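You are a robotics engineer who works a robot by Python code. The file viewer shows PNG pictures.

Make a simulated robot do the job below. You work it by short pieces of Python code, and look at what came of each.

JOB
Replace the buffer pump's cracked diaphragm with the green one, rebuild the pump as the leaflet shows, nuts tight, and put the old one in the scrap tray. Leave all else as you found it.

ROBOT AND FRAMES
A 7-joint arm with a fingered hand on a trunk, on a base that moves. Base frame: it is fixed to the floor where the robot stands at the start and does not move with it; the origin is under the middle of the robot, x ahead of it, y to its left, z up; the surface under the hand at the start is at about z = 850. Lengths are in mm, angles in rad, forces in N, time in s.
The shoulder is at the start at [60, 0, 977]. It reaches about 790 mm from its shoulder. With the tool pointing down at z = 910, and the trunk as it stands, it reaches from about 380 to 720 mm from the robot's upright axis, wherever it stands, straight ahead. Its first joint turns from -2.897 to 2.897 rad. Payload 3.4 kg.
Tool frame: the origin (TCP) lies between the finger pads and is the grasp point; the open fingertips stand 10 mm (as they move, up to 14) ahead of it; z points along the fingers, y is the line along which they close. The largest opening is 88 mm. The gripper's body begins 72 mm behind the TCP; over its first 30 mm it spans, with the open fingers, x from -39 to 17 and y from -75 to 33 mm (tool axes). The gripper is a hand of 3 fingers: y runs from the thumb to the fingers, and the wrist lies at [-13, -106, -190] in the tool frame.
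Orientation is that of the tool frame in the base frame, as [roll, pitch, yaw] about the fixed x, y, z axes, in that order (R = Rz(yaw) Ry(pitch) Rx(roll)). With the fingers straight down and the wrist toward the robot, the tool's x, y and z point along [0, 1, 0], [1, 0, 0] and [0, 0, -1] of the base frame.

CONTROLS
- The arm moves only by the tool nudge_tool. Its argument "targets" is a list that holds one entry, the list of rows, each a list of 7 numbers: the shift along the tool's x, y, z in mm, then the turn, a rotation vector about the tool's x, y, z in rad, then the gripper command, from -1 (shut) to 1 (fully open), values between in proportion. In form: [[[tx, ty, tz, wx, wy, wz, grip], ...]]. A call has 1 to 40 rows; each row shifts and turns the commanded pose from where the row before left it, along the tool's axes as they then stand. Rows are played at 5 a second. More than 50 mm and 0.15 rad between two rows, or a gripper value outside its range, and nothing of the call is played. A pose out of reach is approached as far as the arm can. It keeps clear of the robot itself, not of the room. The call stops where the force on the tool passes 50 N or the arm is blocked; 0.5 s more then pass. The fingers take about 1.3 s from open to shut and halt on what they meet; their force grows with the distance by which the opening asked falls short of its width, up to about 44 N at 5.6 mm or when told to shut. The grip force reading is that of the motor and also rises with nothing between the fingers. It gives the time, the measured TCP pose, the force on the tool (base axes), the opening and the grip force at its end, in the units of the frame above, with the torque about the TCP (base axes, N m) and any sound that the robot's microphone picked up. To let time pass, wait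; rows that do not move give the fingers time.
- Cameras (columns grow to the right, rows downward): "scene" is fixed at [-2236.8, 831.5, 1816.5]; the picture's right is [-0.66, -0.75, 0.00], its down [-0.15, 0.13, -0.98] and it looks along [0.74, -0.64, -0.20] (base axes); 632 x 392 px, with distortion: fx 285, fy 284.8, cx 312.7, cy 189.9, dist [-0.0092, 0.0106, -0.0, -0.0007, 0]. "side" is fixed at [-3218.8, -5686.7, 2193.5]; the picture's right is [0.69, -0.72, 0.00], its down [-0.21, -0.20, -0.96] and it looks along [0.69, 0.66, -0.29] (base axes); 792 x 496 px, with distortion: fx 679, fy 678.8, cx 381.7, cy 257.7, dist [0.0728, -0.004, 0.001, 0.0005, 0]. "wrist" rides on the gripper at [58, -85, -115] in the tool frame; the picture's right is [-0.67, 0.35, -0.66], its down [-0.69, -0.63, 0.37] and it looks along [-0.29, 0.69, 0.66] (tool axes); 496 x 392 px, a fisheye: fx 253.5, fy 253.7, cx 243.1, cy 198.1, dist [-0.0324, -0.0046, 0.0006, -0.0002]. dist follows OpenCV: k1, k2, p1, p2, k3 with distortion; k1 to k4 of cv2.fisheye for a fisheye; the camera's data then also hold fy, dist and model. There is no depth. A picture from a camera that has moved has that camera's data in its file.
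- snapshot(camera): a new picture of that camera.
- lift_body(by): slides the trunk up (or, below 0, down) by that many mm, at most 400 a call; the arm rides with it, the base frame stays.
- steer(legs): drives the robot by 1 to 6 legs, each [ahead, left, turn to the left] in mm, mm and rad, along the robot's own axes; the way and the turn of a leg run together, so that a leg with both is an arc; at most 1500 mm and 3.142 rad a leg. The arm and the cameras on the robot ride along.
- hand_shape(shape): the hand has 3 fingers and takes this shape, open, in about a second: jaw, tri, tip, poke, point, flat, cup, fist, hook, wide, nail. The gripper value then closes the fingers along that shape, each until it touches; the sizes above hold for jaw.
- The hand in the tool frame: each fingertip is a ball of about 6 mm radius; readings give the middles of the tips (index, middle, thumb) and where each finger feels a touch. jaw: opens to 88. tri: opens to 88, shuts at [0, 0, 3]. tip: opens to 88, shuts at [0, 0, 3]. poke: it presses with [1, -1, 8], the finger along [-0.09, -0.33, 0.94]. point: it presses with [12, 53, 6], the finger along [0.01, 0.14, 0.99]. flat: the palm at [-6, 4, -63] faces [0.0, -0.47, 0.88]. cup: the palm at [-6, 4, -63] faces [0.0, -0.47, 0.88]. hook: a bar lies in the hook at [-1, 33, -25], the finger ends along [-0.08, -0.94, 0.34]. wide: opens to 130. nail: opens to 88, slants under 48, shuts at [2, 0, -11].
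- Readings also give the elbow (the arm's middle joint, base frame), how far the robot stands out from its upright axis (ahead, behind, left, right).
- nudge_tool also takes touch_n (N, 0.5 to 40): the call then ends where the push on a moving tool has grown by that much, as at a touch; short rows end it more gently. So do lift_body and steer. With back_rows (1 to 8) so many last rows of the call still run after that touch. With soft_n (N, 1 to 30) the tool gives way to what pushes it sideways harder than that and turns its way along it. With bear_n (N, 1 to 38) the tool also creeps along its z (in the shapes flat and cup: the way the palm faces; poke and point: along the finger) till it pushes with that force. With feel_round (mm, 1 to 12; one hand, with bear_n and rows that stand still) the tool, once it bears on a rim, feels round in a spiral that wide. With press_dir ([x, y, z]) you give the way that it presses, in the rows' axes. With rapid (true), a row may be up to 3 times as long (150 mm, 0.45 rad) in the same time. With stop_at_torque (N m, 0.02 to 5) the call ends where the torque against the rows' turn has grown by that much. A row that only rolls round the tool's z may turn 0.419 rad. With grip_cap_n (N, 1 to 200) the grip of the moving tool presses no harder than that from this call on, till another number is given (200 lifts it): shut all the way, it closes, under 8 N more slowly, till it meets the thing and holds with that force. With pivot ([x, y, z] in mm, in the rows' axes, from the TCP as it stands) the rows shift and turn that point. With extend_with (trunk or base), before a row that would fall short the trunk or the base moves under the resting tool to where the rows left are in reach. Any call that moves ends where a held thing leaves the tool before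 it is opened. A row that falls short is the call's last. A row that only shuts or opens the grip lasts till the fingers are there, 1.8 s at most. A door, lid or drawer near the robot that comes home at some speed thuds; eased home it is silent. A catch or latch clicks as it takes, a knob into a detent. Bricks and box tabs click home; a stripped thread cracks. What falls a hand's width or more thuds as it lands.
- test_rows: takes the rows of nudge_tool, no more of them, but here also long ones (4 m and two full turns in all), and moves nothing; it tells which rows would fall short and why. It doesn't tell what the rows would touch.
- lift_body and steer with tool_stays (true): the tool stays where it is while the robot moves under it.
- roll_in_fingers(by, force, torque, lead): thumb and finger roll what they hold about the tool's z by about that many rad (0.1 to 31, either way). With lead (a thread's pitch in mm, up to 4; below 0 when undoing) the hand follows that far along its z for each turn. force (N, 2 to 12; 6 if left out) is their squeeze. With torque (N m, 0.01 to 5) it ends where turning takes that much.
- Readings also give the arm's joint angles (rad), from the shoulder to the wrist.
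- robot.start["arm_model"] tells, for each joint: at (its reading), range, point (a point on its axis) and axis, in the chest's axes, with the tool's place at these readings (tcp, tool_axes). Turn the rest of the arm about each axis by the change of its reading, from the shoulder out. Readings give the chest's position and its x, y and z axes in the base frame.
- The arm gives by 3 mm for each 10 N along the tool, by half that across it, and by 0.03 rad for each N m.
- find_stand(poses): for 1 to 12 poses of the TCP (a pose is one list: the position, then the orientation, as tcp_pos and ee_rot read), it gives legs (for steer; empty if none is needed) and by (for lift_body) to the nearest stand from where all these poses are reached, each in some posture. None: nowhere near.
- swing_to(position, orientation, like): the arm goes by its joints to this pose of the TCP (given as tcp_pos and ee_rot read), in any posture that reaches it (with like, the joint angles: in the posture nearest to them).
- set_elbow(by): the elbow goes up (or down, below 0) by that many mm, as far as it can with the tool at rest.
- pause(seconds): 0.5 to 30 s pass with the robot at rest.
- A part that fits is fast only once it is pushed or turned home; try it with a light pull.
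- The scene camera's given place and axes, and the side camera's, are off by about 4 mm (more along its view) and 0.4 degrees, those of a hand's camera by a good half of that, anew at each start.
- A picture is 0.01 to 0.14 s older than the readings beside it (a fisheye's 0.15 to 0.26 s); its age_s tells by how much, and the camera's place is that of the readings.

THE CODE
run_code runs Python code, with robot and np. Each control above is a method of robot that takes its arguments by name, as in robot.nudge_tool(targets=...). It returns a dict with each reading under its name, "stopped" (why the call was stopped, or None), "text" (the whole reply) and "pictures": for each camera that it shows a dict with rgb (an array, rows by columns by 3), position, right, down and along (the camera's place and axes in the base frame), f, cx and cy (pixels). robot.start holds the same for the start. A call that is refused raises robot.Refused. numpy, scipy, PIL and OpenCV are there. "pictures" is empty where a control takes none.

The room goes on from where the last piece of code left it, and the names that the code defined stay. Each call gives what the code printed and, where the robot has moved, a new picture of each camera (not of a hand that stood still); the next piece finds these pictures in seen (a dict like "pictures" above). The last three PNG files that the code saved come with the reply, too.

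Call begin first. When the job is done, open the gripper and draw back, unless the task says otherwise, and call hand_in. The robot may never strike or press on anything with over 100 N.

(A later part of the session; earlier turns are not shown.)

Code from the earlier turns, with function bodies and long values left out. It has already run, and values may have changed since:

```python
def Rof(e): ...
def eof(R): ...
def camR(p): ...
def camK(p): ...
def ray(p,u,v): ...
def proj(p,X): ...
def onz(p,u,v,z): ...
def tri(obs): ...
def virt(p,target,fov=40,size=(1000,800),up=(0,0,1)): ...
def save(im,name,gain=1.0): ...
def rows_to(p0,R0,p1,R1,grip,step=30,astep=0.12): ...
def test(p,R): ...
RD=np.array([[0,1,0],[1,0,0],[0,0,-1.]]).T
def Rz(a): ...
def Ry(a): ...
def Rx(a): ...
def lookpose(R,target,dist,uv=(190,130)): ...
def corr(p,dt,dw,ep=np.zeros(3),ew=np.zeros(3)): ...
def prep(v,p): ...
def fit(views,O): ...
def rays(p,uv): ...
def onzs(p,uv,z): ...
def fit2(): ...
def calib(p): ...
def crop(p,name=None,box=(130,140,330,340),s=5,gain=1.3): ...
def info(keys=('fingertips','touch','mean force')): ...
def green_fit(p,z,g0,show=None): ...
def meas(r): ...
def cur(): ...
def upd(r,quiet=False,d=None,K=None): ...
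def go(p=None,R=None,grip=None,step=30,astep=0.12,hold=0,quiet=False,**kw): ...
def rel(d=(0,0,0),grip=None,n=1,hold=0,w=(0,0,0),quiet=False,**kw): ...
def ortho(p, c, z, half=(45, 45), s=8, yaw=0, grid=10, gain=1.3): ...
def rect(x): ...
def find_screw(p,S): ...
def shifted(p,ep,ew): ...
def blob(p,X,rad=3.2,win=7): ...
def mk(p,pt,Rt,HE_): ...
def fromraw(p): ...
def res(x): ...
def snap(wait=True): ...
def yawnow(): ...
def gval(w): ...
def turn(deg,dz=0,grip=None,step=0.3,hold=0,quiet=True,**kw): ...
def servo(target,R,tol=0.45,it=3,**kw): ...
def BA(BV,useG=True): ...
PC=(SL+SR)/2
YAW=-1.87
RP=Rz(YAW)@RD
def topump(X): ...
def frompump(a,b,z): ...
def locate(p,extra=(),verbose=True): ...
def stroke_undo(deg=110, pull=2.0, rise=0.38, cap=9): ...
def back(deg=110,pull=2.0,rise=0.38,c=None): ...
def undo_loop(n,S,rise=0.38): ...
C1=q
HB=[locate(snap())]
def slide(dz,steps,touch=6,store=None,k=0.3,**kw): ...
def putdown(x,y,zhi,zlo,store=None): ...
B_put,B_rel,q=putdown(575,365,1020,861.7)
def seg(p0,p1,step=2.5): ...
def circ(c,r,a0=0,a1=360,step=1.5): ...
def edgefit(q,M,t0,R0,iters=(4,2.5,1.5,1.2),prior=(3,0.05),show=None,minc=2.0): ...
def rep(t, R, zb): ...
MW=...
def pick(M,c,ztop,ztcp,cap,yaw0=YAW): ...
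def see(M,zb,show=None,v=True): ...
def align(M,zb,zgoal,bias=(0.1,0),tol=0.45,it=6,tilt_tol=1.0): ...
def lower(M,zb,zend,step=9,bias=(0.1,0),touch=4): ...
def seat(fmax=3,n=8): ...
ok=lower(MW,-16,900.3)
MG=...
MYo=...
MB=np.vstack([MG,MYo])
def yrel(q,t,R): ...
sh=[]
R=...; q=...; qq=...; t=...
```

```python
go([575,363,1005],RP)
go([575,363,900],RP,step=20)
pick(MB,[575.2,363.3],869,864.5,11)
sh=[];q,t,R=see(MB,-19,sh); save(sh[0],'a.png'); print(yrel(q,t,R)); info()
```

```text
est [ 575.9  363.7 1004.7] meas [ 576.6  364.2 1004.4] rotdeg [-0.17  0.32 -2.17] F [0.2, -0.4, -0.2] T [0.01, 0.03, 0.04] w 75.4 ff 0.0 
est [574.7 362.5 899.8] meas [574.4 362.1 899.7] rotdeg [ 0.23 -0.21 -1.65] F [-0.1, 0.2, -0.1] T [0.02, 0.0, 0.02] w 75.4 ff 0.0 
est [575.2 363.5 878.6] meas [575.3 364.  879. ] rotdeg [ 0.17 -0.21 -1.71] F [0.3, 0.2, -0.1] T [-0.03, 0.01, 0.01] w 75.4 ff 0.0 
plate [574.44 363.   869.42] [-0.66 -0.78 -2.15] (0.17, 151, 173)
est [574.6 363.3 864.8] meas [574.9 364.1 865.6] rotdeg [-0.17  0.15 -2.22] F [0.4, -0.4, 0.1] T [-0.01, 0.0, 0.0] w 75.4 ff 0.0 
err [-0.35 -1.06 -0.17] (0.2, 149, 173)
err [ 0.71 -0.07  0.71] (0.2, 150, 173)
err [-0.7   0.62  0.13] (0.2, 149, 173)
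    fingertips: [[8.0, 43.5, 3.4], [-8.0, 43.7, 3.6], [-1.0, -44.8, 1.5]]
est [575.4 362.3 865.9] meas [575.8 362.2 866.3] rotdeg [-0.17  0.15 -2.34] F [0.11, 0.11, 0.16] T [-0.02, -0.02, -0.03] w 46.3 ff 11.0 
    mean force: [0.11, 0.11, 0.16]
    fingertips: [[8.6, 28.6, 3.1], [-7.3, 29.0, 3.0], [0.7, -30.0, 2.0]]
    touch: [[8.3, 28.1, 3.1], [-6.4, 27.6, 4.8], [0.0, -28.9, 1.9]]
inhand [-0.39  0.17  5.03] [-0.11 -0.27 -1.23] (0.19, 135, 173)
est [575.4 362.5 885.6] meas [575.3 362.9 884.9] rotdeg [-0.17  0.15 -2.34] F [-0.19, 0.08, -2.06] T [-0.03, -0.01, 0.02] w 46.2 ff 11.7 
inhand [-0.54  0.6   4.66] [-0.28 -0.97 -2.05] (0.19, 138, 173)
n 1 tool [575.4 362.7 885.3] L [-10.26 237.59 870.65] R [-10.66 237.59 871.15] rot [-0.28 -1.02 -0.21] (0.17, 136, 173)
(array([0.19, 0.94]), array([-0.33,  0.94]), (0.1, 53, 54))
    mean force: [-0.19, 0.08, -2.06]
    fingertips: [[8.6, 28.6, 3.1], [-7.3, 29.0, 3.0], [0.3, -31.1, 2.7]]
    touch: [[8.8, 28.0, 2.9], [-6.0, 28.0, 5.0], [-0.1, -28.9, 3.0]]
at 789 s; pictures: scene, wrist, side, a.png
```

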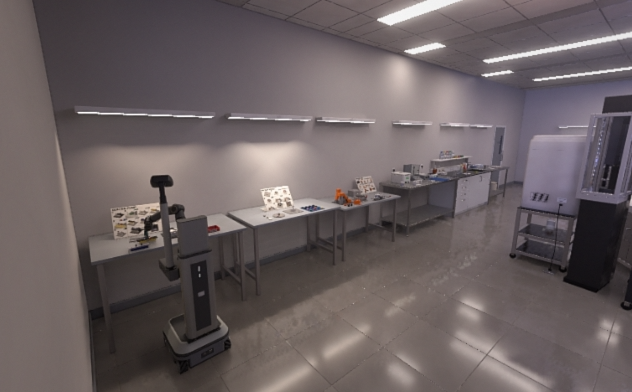

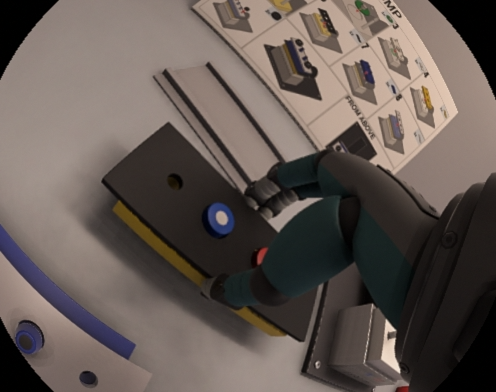

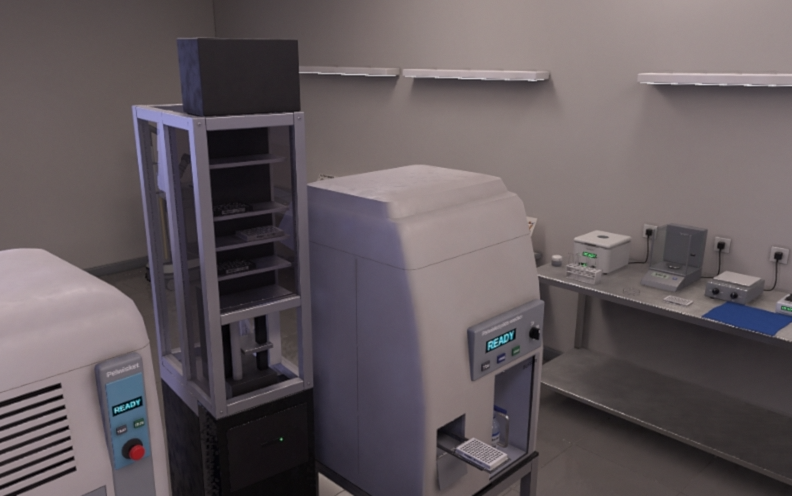

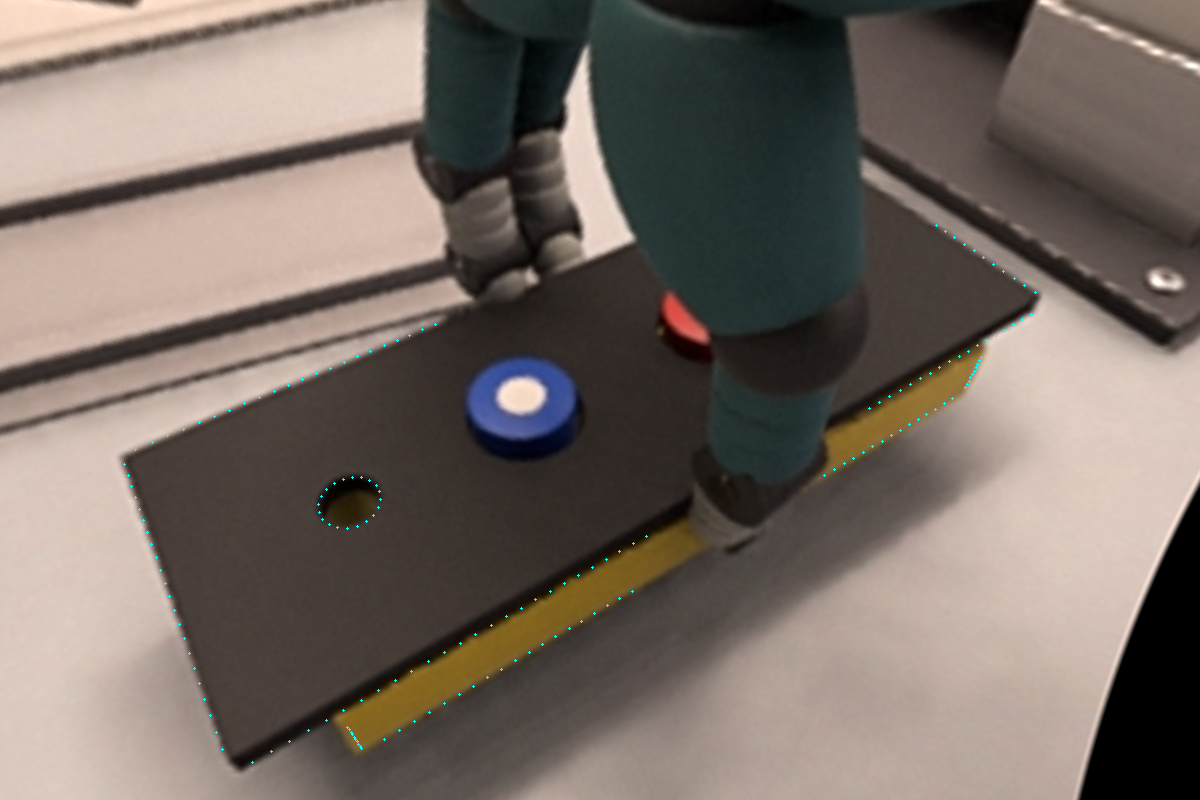

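```python
go([575,363,1018],RP,step=12)
go([PC[0],PC[1],1015],RP,step=10,hold=2)
yr=[]
for i in range(3):
    q,t,R=see(MB,-19); y=yrel(q,t,R); print(y); yr.append(y[0][1])
bB=(0.55,-0.3-np.mean(yr)); print(bB)
ok=align(MB,-19,979.5,bias=bB); print(ok)
sh=[];q,t,R=see(MB,-19,sh); save(sh[0],'a.png'); print(yrel(q,t,R))
```

```text
est [ 575.3  362.6 1016.7] meas [ 575.6  362.3 1015.7] rotdeg [-0.17  0.15 -2.22] F [0.1, 0.2, -1.8] T [0.02, 0.0, 0.03] w 46.2 ff 11.5 
est [ 578.3  124.6 1014.5] meas [ 578.6  123.9 1014.1] rotdeg [ 0.34 -0.27 -1.77] F [0.0, -0.42, -1.59] T [0.04, 0.0, -0.02] w 46.2 ff 11.0 
n 2 tool [ 578.7  123.5 1014.3] L [  -1.13   -1.76 1000.28] R [   1.75   -1.72 1000.12] rot [0.09 0.25 1.58] (0.15, 126, 173)
(array([1.21, 0.77]), array([-0.32,  0.78]), (0.11, 47, 54))
n 2 tool [ 578.7  123.5 1014.3] L [  -1.19   -1.68 1000.42] R [   1.75   -1.64 1000.14] rot [0.15 0.33 1.62] (0.15, 128, 173)
(array([1.25, 0.78]), array([-0.31,  0.79]), (0.1, 47, 54))
n 2 tool [ 578.7  123.5 1014.3] L [  -0.68   -1.2  1001.01] R [  0.97  -1.18 999.81] rot [0.66 0.07 0.91] (0.13, 120, 173)
(array([1.19, 0.77]), array([-0.32,  0.78]), (0.11, 49, 54))
(0.55, np.float64(-1.0733333333333335))
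n 2 tool [ 578.7  123.5 1014.3] L [  -0.33   -1.07 1001.02] R [  0.77  -1.06 999.73] rot [ 0.71 -0.13  0.61] (0.12, 120, 173)
n 2 tool [578.5 125.1 993.3] L [ -0.87  -0.15 979.44] R [  0.22  -0.14 979.49] rot [-0.03  0.57  0.6 ] (0.15, 122, 173)
n 2 tool [579.6 124.1 993.8] L [  1.77  -1.07 978.78] R [  1.03  -1.06 980.25] rot [-0.81 -0.37 -0.41] (0.22, 122, 173)
n 2 tool [578.9 124.3 992.9] L [  0.49  -0.81 978.92] R [  0.24  -0.81 978.7 ] rot [ 0.12  0.18 -0.14] (0.19, 121, 173)
True
n 2 tool [578.9 124.3 992.9] L [  0.6   -0.82 978.81] R [  0.26  -0.82 978.71] rot [ 0.06  0.09 -0.19] (0.18, 120, 173)
(array([0.98, 0.86]), array([-0.35,  0.87]), (0.11, 48, 54))
at 804 s; pictures: scene, wrist, side, a.png
```

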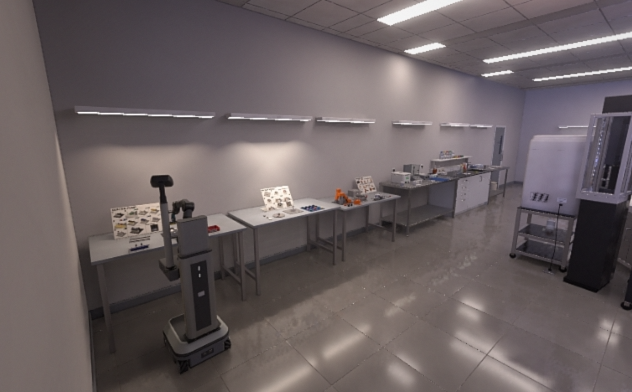

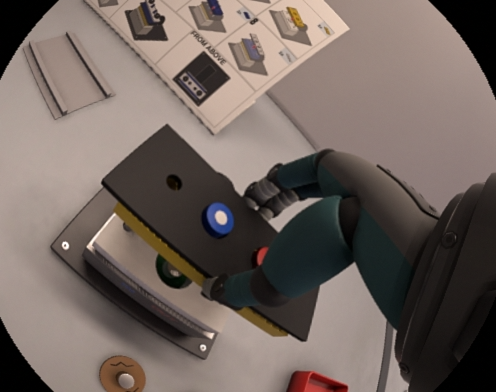

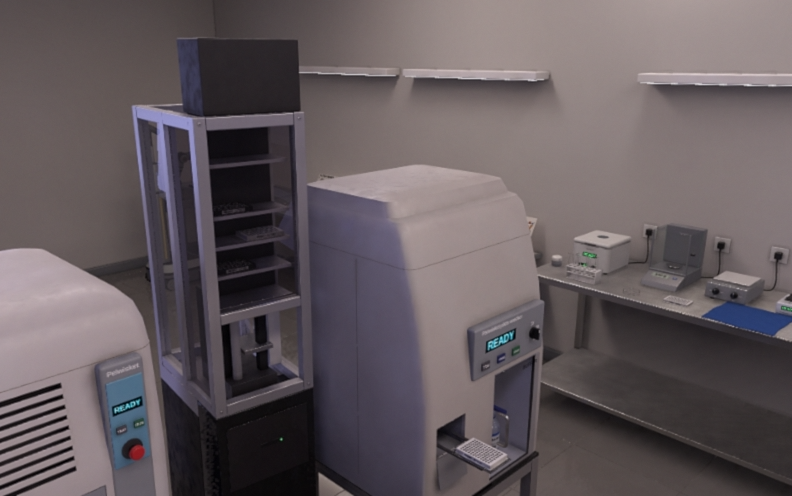

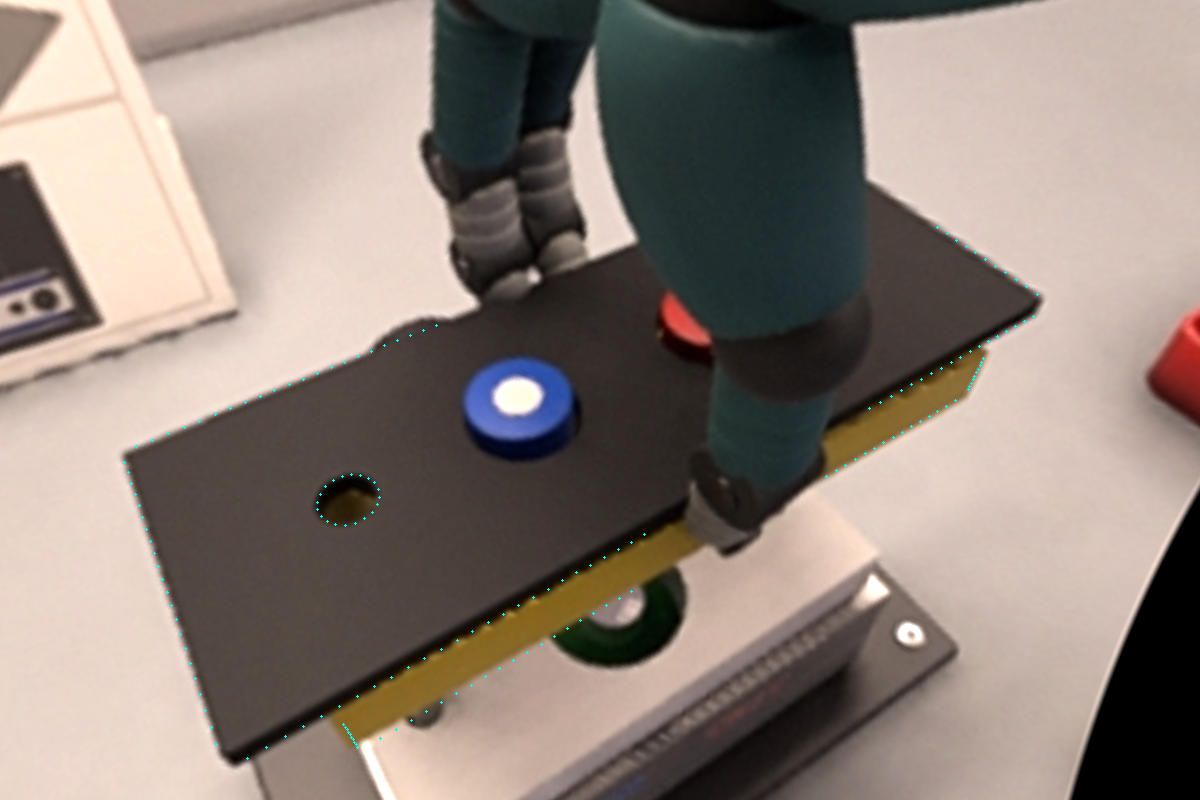

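```python
def ysee(v=True):
    q,t,R=see(MB,-19,v=False); y=yrel(q,t,R)
    L=topump(t+R@[y[0][0],52+y[0][1],-19])-[1.1,52-0.3,0]; Rr=topump(t+R@[y[1][0],-52+y[1][1],-19])-[0.4,-52-0.3,0]
    if v: print('tool',q['ptool'].round(1),'yellow L',L.round(2),'R',Rr.round(2),'| unit',rep(t,R,-19))
    return q,L,Rr
for i in range(4):
    q,L,Rr=ysee()
    if max(np.hypot(*L[:2]),np.hypot(*Rr[:2]))<0.5: break
    rel(Rz(YAW)@np.r_[-0.7*(L+Rr)[:2]/2,0],w=[0,0,0.8*(L[0]-Rr[0])/104],hold=1,quiet=True)
r=rel([0,0,-9],n=8,hold=3,touch_n=2.5)
q,L,Rr=ysee(); save(virt(q,q['ptool']+[0,10,0],75,(1200,800)),'a.png',1.5)
```

```text
tool [578.9 124.3 992.9] yellow L [  0.51   0.33 978.8 ] R [ -0.47   0.35 978.71] | unit L [  0.61  -0.82 978.8 ] R [  0.25  -0.82 978.71] rot [ 0.05  0.05 -0.2 ]
tool [579.4 123.8 993.3] yellow L [  0.5   -0.09 979.25] R [  0.52  -0.08 979.07] | unit L [  0.65  -1.26 979.25] R [  1.3   -1.26 979.07] rot [0.1  0.12 0.36]
tool [579.3 123.8 993.3] yellow L [ -0.08  -0.56 978.9 ] R [  1.25  -0.57 979.45] | unit L [  0.14  -1.71 978.9 ] R [  2.06  -1.69 979.45] rot [-0.31  0.05  1.06]
tool [577.7 124.4 993.4] yellow L [ -1.29  -0.06 979.01] R [ -0.83  -0.06 979.73] | unit L [ -1.13  -1.19 979.02] R [ -0.06  -1.18 979.73] rot [-0.4   0.14  0.59]
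est [579.  124.1 984.8] meas [579.  124.1 984.8] rotdeg [ 0.68 -0.22 -2.8 ] F [0.06, 0.21, -1.71] T [-0.03, 0.02, -0.02] w 46.3 ff 10.8 
tool [579.1 124.4 984.7] yellow L [  0.17   0.26 970.19] R [  0.16   0.26 970.98] | unit L [  0.22  -0.83 970.19] R [  1.    -0.83 970.99] rot [-0.44 -0.26  0.43]
at 812 s; pictures: scene, wrist, side, a.png
```

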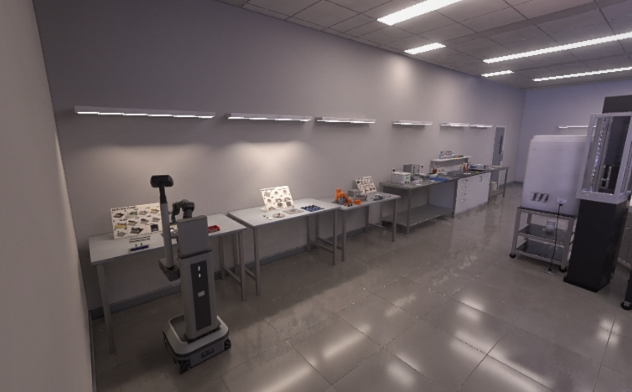

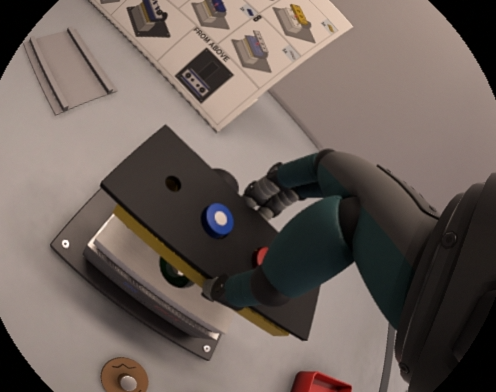

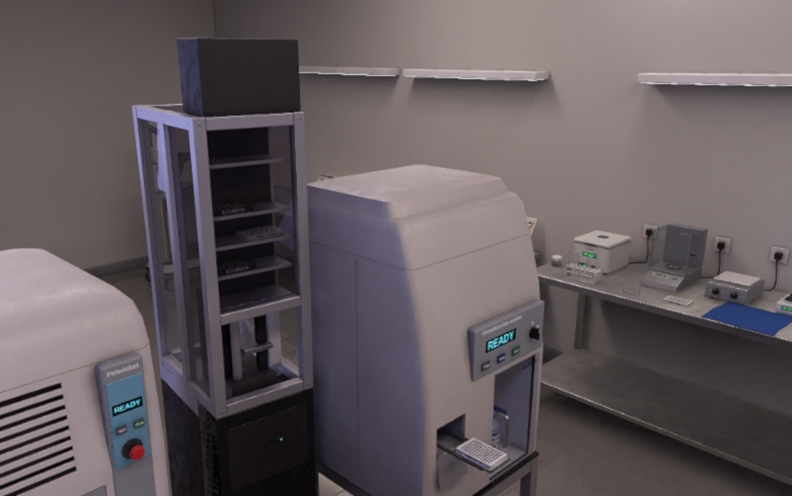

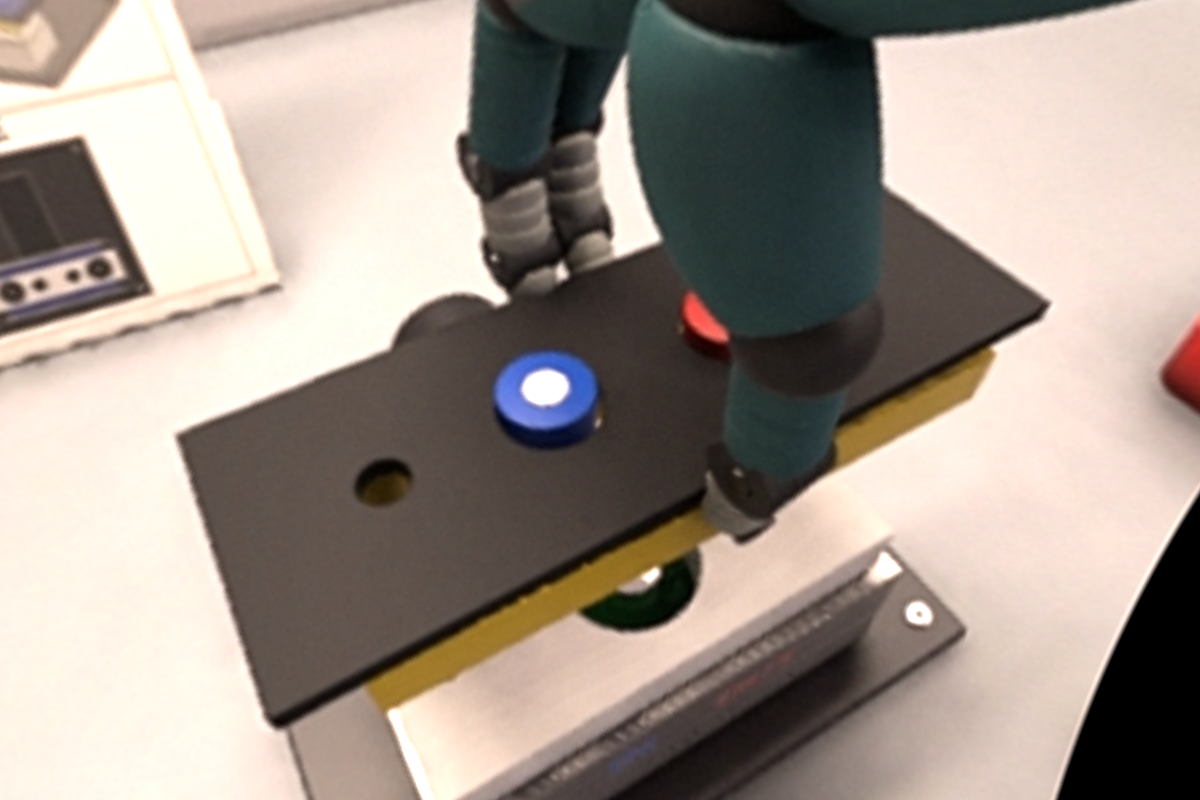

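```python
r=rel([-0.2,0.3,-7.5],n=5,hold=3,touch_n=3); q,L,Rr=ysee(); ims=[virt(q,q['ptool']+[0,10,0],75,(900,560))['rgb']]
for i in range(3):
    r=rel([0,0,-2.2],n=3,hold=3,touch_n=3); q,L,Rr=ysee(); ims.append(virt(q,q['ptool']+[0,10,0],75,(900,560))['rgb'])
    if r['stopped']: break
while len(ims)<4: ims.append(ims[-1]*0)
save(np.vstack([np.hstack(ims[:2]),np.hstack(ims[2:])]),'a.png',1.6)
```

```text
est [578.5 124.  977.3] meas [577.8 123.1 977.2] rotdeg [ 0.68 -0.22 -2.68] F [-0.86, 0.68, -2.09] T [0.0, 0.02, 0.05] w 46.2 ff 10.5 
tool [578.8 123.8 976.8] yellow L [ -0.03   0.15 963.94] R [ -0.1    0.17 961.81] | unit L [ -0.17  -1.   963.92] R [  0.73  -0.98 961.79] rot [1.17 0.1  0.5 ]
est [578.4 123.8 975.1] meas [578.1 123.1 975. ] rotdeg [ 0.68 -0.22 -2.68] F [0.51, -0.19, -1.77] T [-0.02, -0.02, 0.03] w 46.2 ff 10.4 
tool [578.5 124.4 974.7] yellow L [  0.09   0.57 961.34] R [ -0.29   0.58 960.53] | unit L [  0.08  -0.64 961.32] R [  0.44  -0.64 960.53] rot [ 0.44 -0.49  0.19]
est [578.8 123.9 972.8] meas [579.7 124.3 972.6] rotdeg [ 0.79 -0.4  -3.03] F [-0.3, -0.05, -1.57] T [0.01, -0.03, 0.02] w 46.1 ff 10.6 
tool [579.1 124.  972.8] yellow L [  0.57   0.21 958.9 ] R [  0.28   0.22 958.95] | unit L [  1.66  -0.96 958.9 ] R [  0.84  -0.95 958.96] rot [-0.04 -2.99 -0.45]
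est [578.6 124.1 970.5] meas [578.1 124.6 970.3] rotdeg [ 0.85 -0.29 -3.2 ] F [0.08, -0.4, -1.51] T [-0.02, -0.02, -0.01] w 46.1 ff 10.7 
tool [578.9 124.4 970.1] yellow L [ -0.03   0.88 958.16] R [ -0.03   0.89 956.47] | unit L [  1.03  -0.53 958.14] R [  0.52  -0.52 956.46] rot [ 0.92 -3.06 -0.31]
at 820 s; pictures: scene, wrist, side, a.png
```

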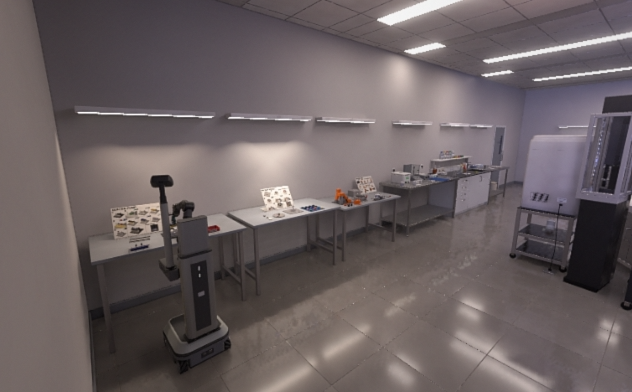

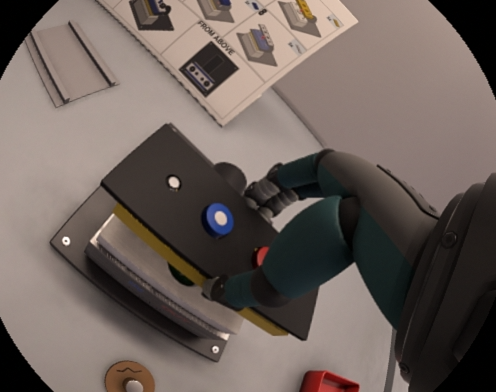

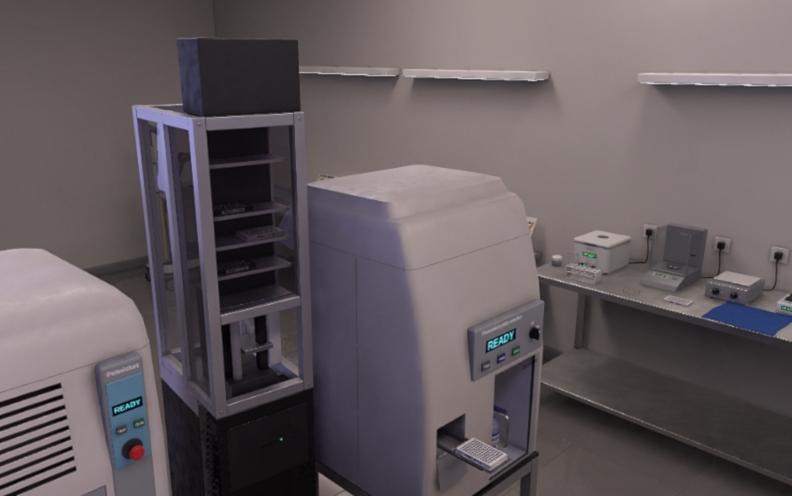

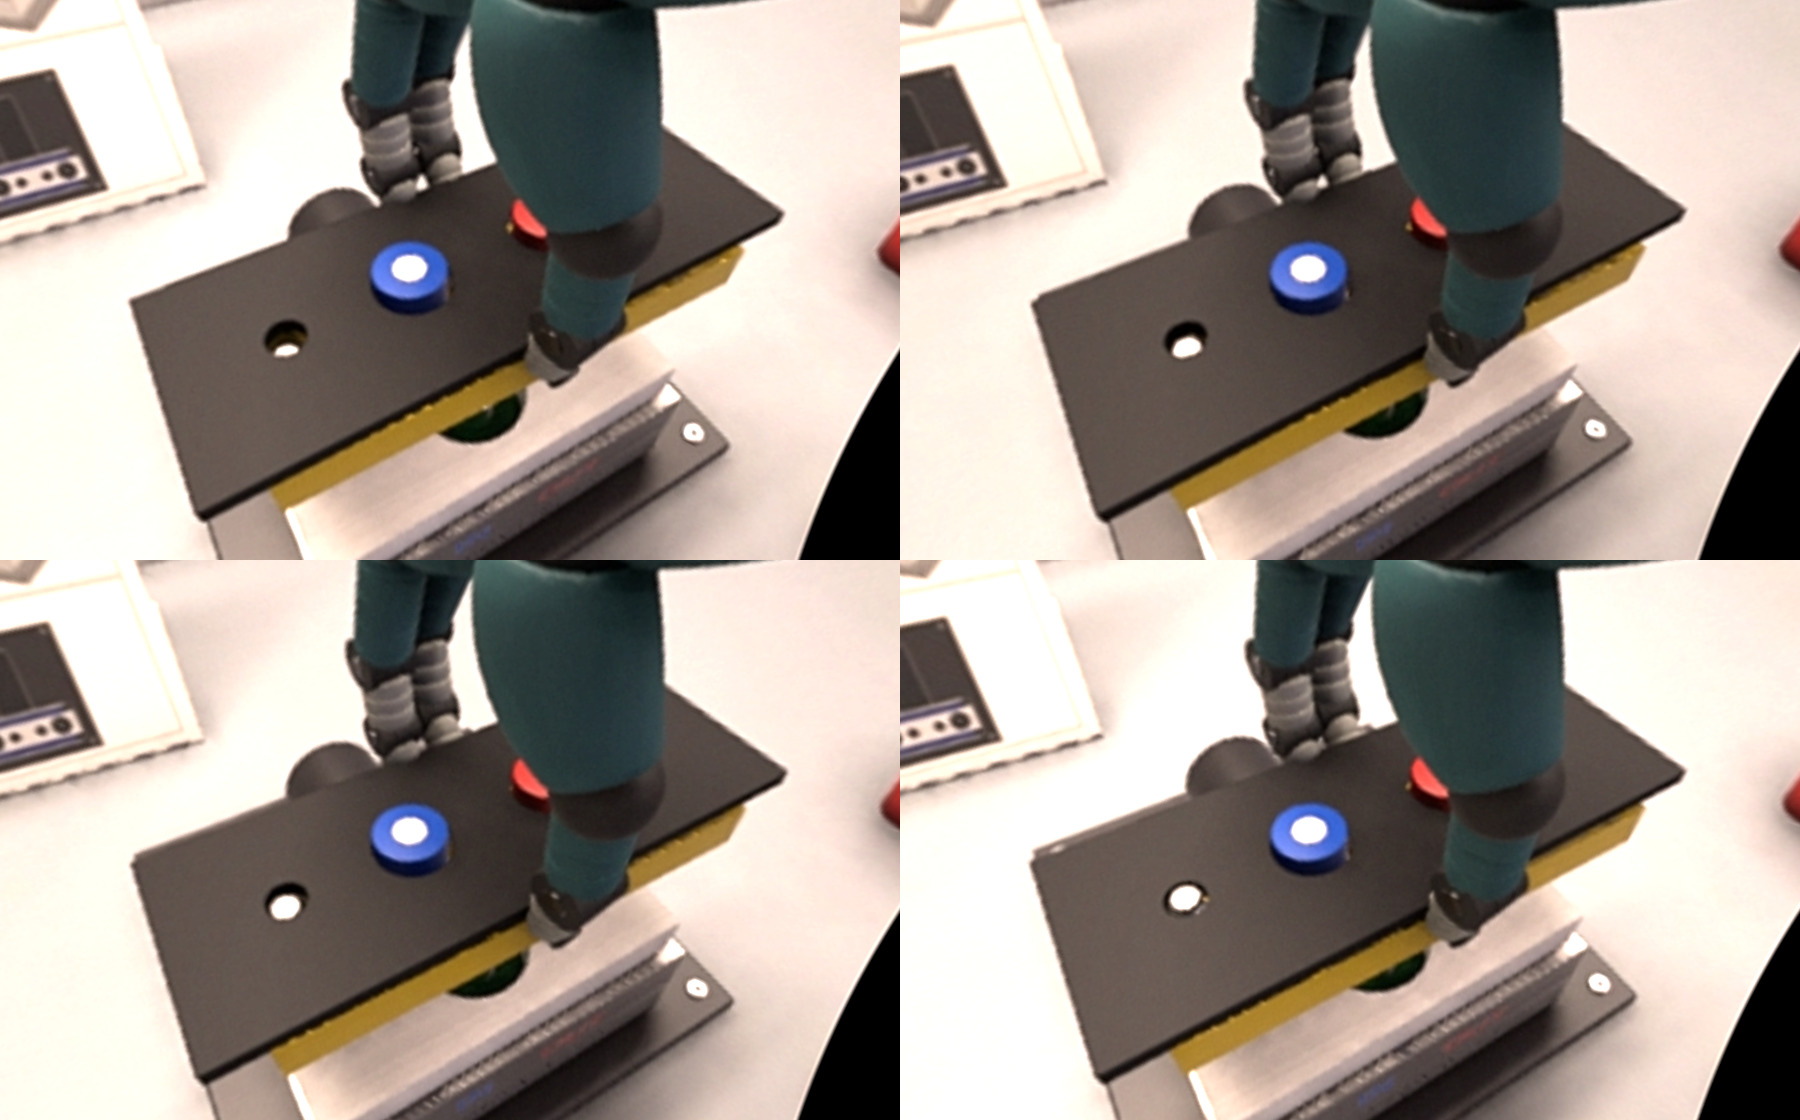

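```python
ims=[]
for i in range(5):
    ok=slide(-7.3,1,touch=4); q,L,Rr=ysee()
    if i in (0,4): ims.append(virt(q,q['ptool']+[0,10,0],75,(900,560))['rgb'])
    if not ok: break
if ok:
    seat(2.5,10); q,L,Rr=ysee(); ims.append(virt(q,q['ptool']+[0,10,0],75,(900,560))['rgb'])
while len(ims)<4: ims.append(ims[-1]*0)
save(np.vstack([np.hstack(ims[:2]),np.hstack(ims[2:])]),'a.png',1.6)
```

```text
est [578.6 124.4 963.9] meas [578.7 124.9 965.7] rotdeg [ 0.74 -0.34 -3.03] F [-1.51, 0.38, -1.54] T [0.0, -0.01, 0.05] w 45.8 ff 11.1 
tool [579.1 124.6 963.5] yellow L [ -0.4    1.21 954.01] R [  0.16   1.32 949.21] | unit L [  0.72  -0.28 953.95] R [  0.65  -0.17 949.16] rot [ 2.64 -3.68 -0.12]
est [578.2 124.5 956.8] meas [578.4 124.7 957.3] rotdeg [ 0.74 -0.34 -3.03] F [-0.7, 0.0, -1.71] T [0.01, -0.05, 0.05] w 45.8 ff 10.2 
tool [578.8 124.4 956.7] yellow L [  1.69   0.63 942.27] R [ -0.2    0.66 941.29] | unit L [  2.77   0.3  942.27] R [  0.22   0.33 941.29] rot [ 0.51 -2.65 -1.42]
est [578.  124.7 949.5] meas [577.5 125.1 949.4] rotdeg [ 0.79 -0.4  -2.91] F [0.56, -0.34, -1.65] T [-0.02, 0.0, 0.04] w 45.7 ff 11.1 
tool [578.2 124.6 949.1] yellow L [  0.63   0.52 933.29] R [ -0.34   0.57 936.06] | unit L [  1.66   0.22 933.29] R [  0.13   0.27 936.07] rot [-1.55 -2.12 -0.81]
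est [578.2 124.4 942.4] meas [578.5 123.7 942.9] rotdeg [ 0.79 -0.28 -3.08] F [0.85, -0.28, -1.38] T [-0.02, -0.03, 0.03] w 45.8 ff 11.3 
tool [578.6 124.7 942.2] yellow L [ -2.11   1.23 931.  ] R [ -0.95   1.24 929.31] | unit L [ -2.46   0.75 931.05] R [ -0.47   0.78 929.31] rot [0.94 2.09 1.11]
est [578.4 124.7 935.5] meas [578.3 125.4 936.5] rotdeg [ 0.79 -0.28 -3.08] F [0.77, -1.5, -0.65] T [-0.04, -0.06, 0.02] w 45.8 ff 11.2 
tool [578.4 124.7 935.2] yellow L [ -5.2    0.78 924.43] R [ -1.13   0.84 924.7 ] | unit L [ -4.5    0.75 924.45] R [ -0.78   0.82 924.7 ] rot [-0.19  2.85  2.05]
est [578.4 124.8 935. ] meas [578.4 125.2 936. ] rotdeg [ 0.79 -0.28 -3.08] F [-0.03, -1.71, -0.26] T [-0.04, -0.04, 0.07] w 45.8 ff 10.7 
est [578.6 125.  934. ] meas [579.1 125.5 933.6] rotdeg [ 0.79 -0.28 -3.08] F [0.5, -1.51, -0.48] T [0.01, 0.0, 0.06] w 45.8 ff 11.1 
est [578.7 125.2 933.1] meas [579.1 125.5 933.1] rotdeg [ 0.79 -0.28 -3.08] F [0.42, -1.09, -0.82] T [-0.01, -0.02, 0.07] w 45.8 ff 10.7 
est [578.6 124.9 931.9] meas [578.3 124.1 931.1] rotdeg [ 0.79 -0.46 -3.03] F [-0.23, -0.48, -1.85] T [0.02, -0.06, 0.03] w 45.8 ff 11.4 
est [578.5 124.6 930.9] meas [578.3 124.1 930.7] rotdeg [ 0.79 -0.46 -3.03] F [0.31, -1.04, -0.62] T [-0.02, -0.03, 0.04] w 45.8 ff 10.4 
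est [578.4 124.5 930.2] meas [578.2 124.1 930.7] rotdeg [ 0.85 -0.51 -2.97] F [0.56, -1.04, 0.22] T [0.01, -0.07, 0.05] w 45.8 ff 10.9 
est [578.8 124.4 929.9] meas [579.6 124.1 931.2] rotdeg [ 0.85 -0.51 -2.97] F [0.41, -1.37, 2.07] T [0.03, -0.02, 0.09] w 45.8 ff 10.9 
est [579.  124.3 929.5] meas [579.6 124.1 930.9] rotdeg [ 0.85 -0.4  -3.09] F [0.46, -0.96, 4.12] T [-0.03, 0.0, 0.0] w 46.1 ff 10.9 
    touch: [[6.1, 28.1, 3.1], [-6.2, 28.3, 6.5], [0.2, -28.9, 1.9]]
tool [578.8 124.7 929.9] yellow L [ -1.31   1.68 917.2 ] R [ -0.95   1.68 917.92] | unit L [ -0.31   2.33 917.2 ] R [ -0.33   2.33 917.91] rot [-0.39  0.28 -0.01]
at 837 s; pictures: scene, wrist, side, a.png
```

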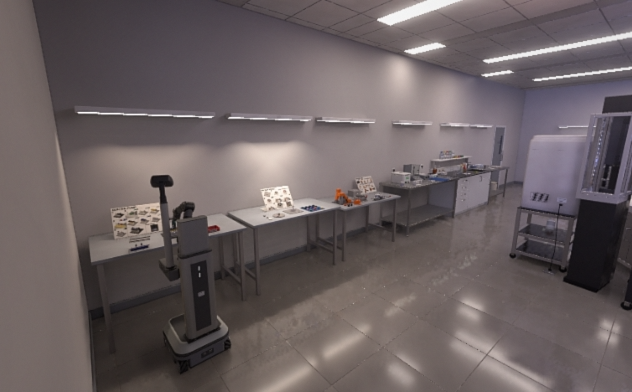

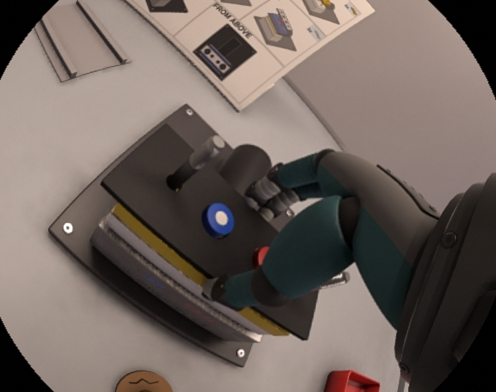

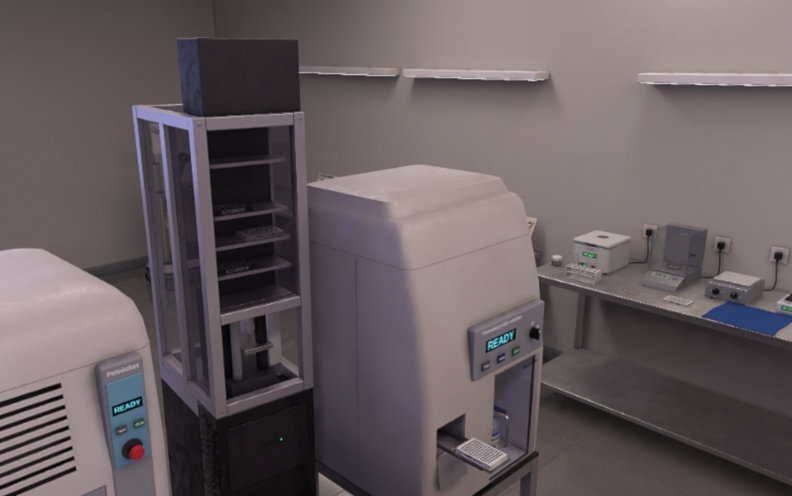

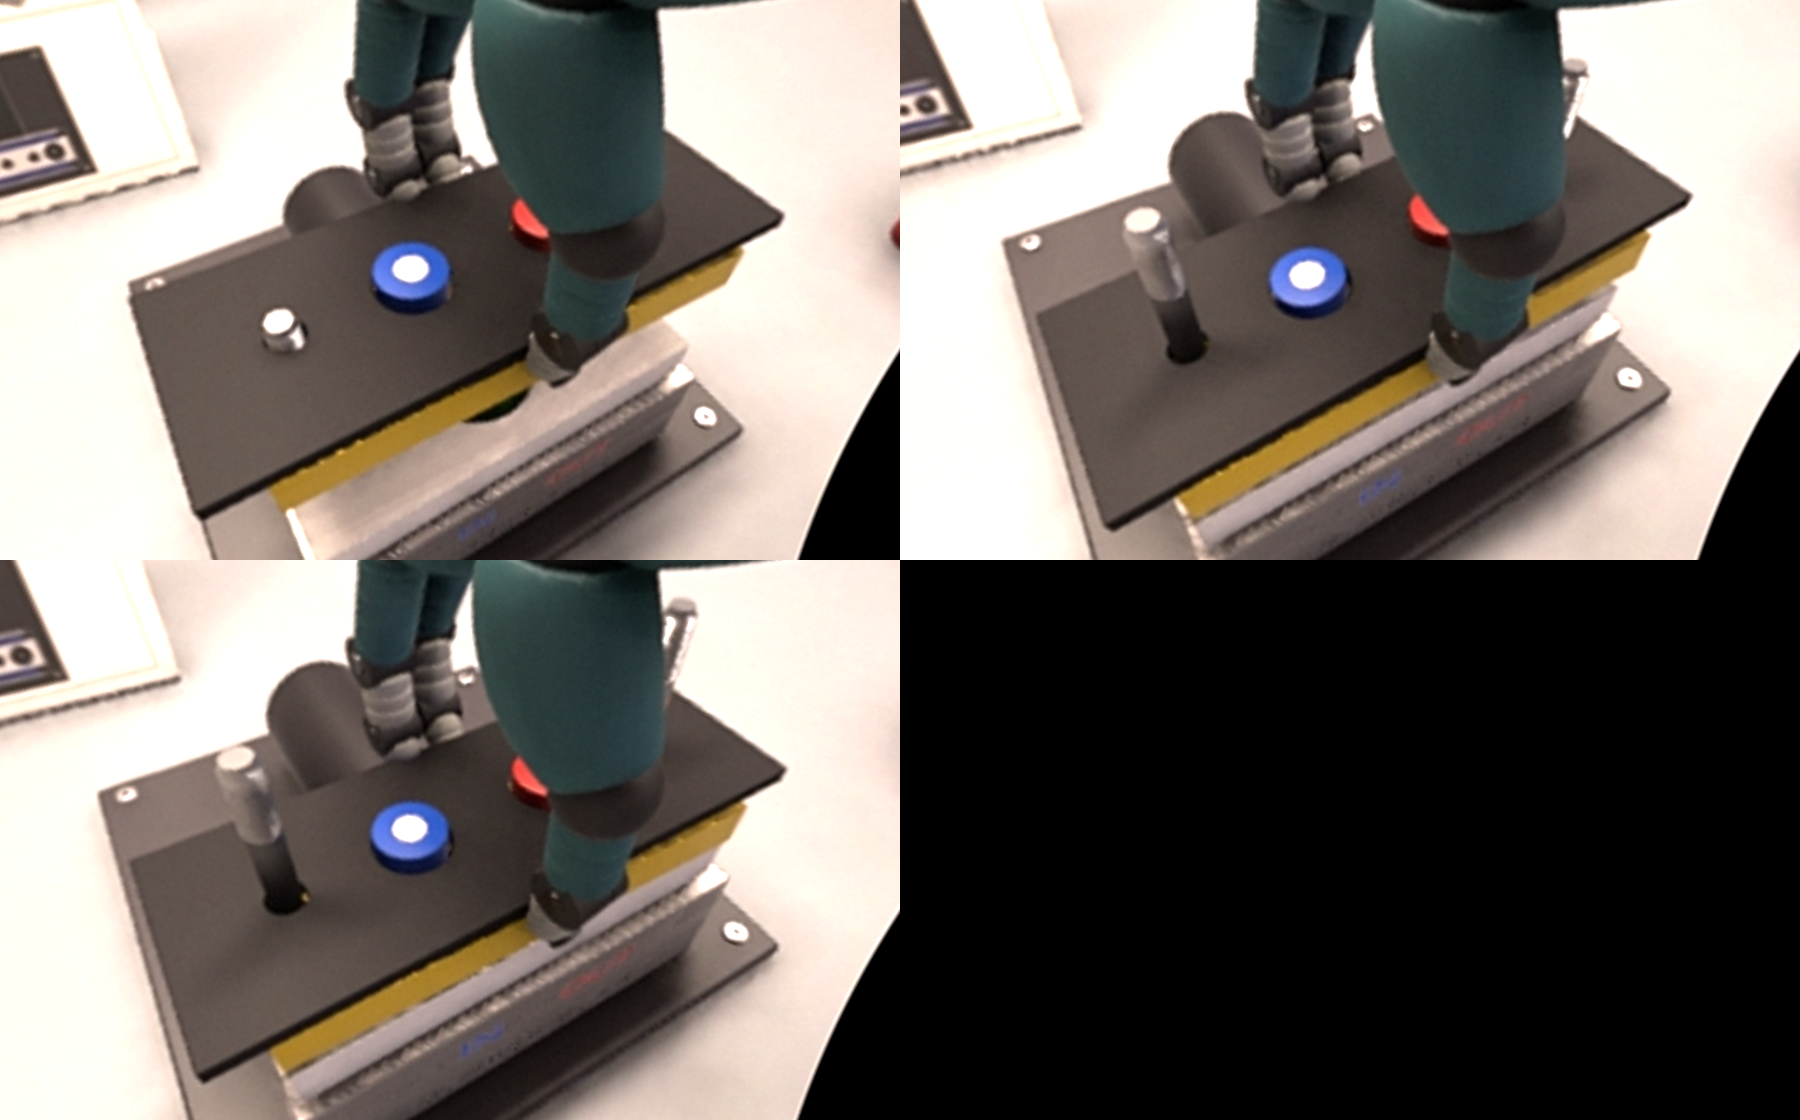

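```python
rel([0,-0.3,1.2],hold=1)
rel(grip=gval(74),hold=1); info()
rel([0,0,30],n=5,quiet=True)
go([PC[0],PC[1],1005],RP,step=15)
go([610,70,1010],RP,hold=1); C2=locate(snap())
save(np.vstack([ortho(q,PC,935.5,(40,95),7,yaw=YAW,gain=1.4) for q in (C1,C2)]),'a.png')
go([470,70,1005],RP)
go([475,60,925],Ry(-20)@RD,hold=1); q=locate(snap())
save(virt(q,[PC[0],PC[1],925],50,(1300,750)),'b.png',1.5)
```

```text
est [579.2 124.  930.9] meas [579.7 124.2 931.1] rotdeg [ 0.85 -0.23 -3.14] F [2.3, -0.4, 1.0] T [0.05, 0.01, 0.0] w 46.2 ff 10.9 
est [579.1 124.3 930.5] meas [578.8 124.9 929.6] rotdeg [ 0.85 -0.29 -3.08] F [0.42, -0.16, 0.58] T [-0.01, 0.01, -0.01] w 74.4 ff 0.1 
    mean force: [0.42, -0.16, 0.58]
    fingertips: [[6.9, 42.1, 2.6], [-7.9, 43.9, 3.5], [-0.7, -43.7, 2.9]]
est [ 576.6  126.4 1004.9] meas [ 575.6  127.2 1004.8] rotdeg [ 0.34 -0.04 -1.71] F [-1.0, -0.6, -0.2] T [-0.02, 0.0, -0.01] w 74.4 ff 0.0 
est [ 611.    68.8 1010.1] meas [ 611.8   67.8 1010.1] rotdeg [-0.11  0.21 -1.65] F [0.6, 0.5, -0.5] T [-0.01, 0.0, -0.01] w 74.4 ff 0.0 
locate n 4 tool [ 611.24   69.19 1010.26] shift [0.25 0.4  0.2 ] rot mrad [0.2 0.1 0.4] res 0.3
est [ 469.4   70.8 1004.7] meas [ 469.    71.5 1004.4] rotdeg [-0.17 -0.09 -2.11] F [0.4, -0.1, 0.9] T [0.02, 0.01, 0.03] w 74.4 ff 0.1 
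est [475.1  60.6 924.6] meas [475.1  61.1 924.2] rotdeg [ -0.05 -20.2    0.02] F [-0.5, 0.3, 0.5] T [-0.02, -0.02, 0.01] w 74.4 ff 0.0 
locate n 2 tool [476.03  60.64 924.78] shift [0.97 0.03 0.22] rot mrad [ 0.5 -0.2 -0.5] res 0.4
at 848 s; pictures: scene, wrist, side, a.png, b.png
```

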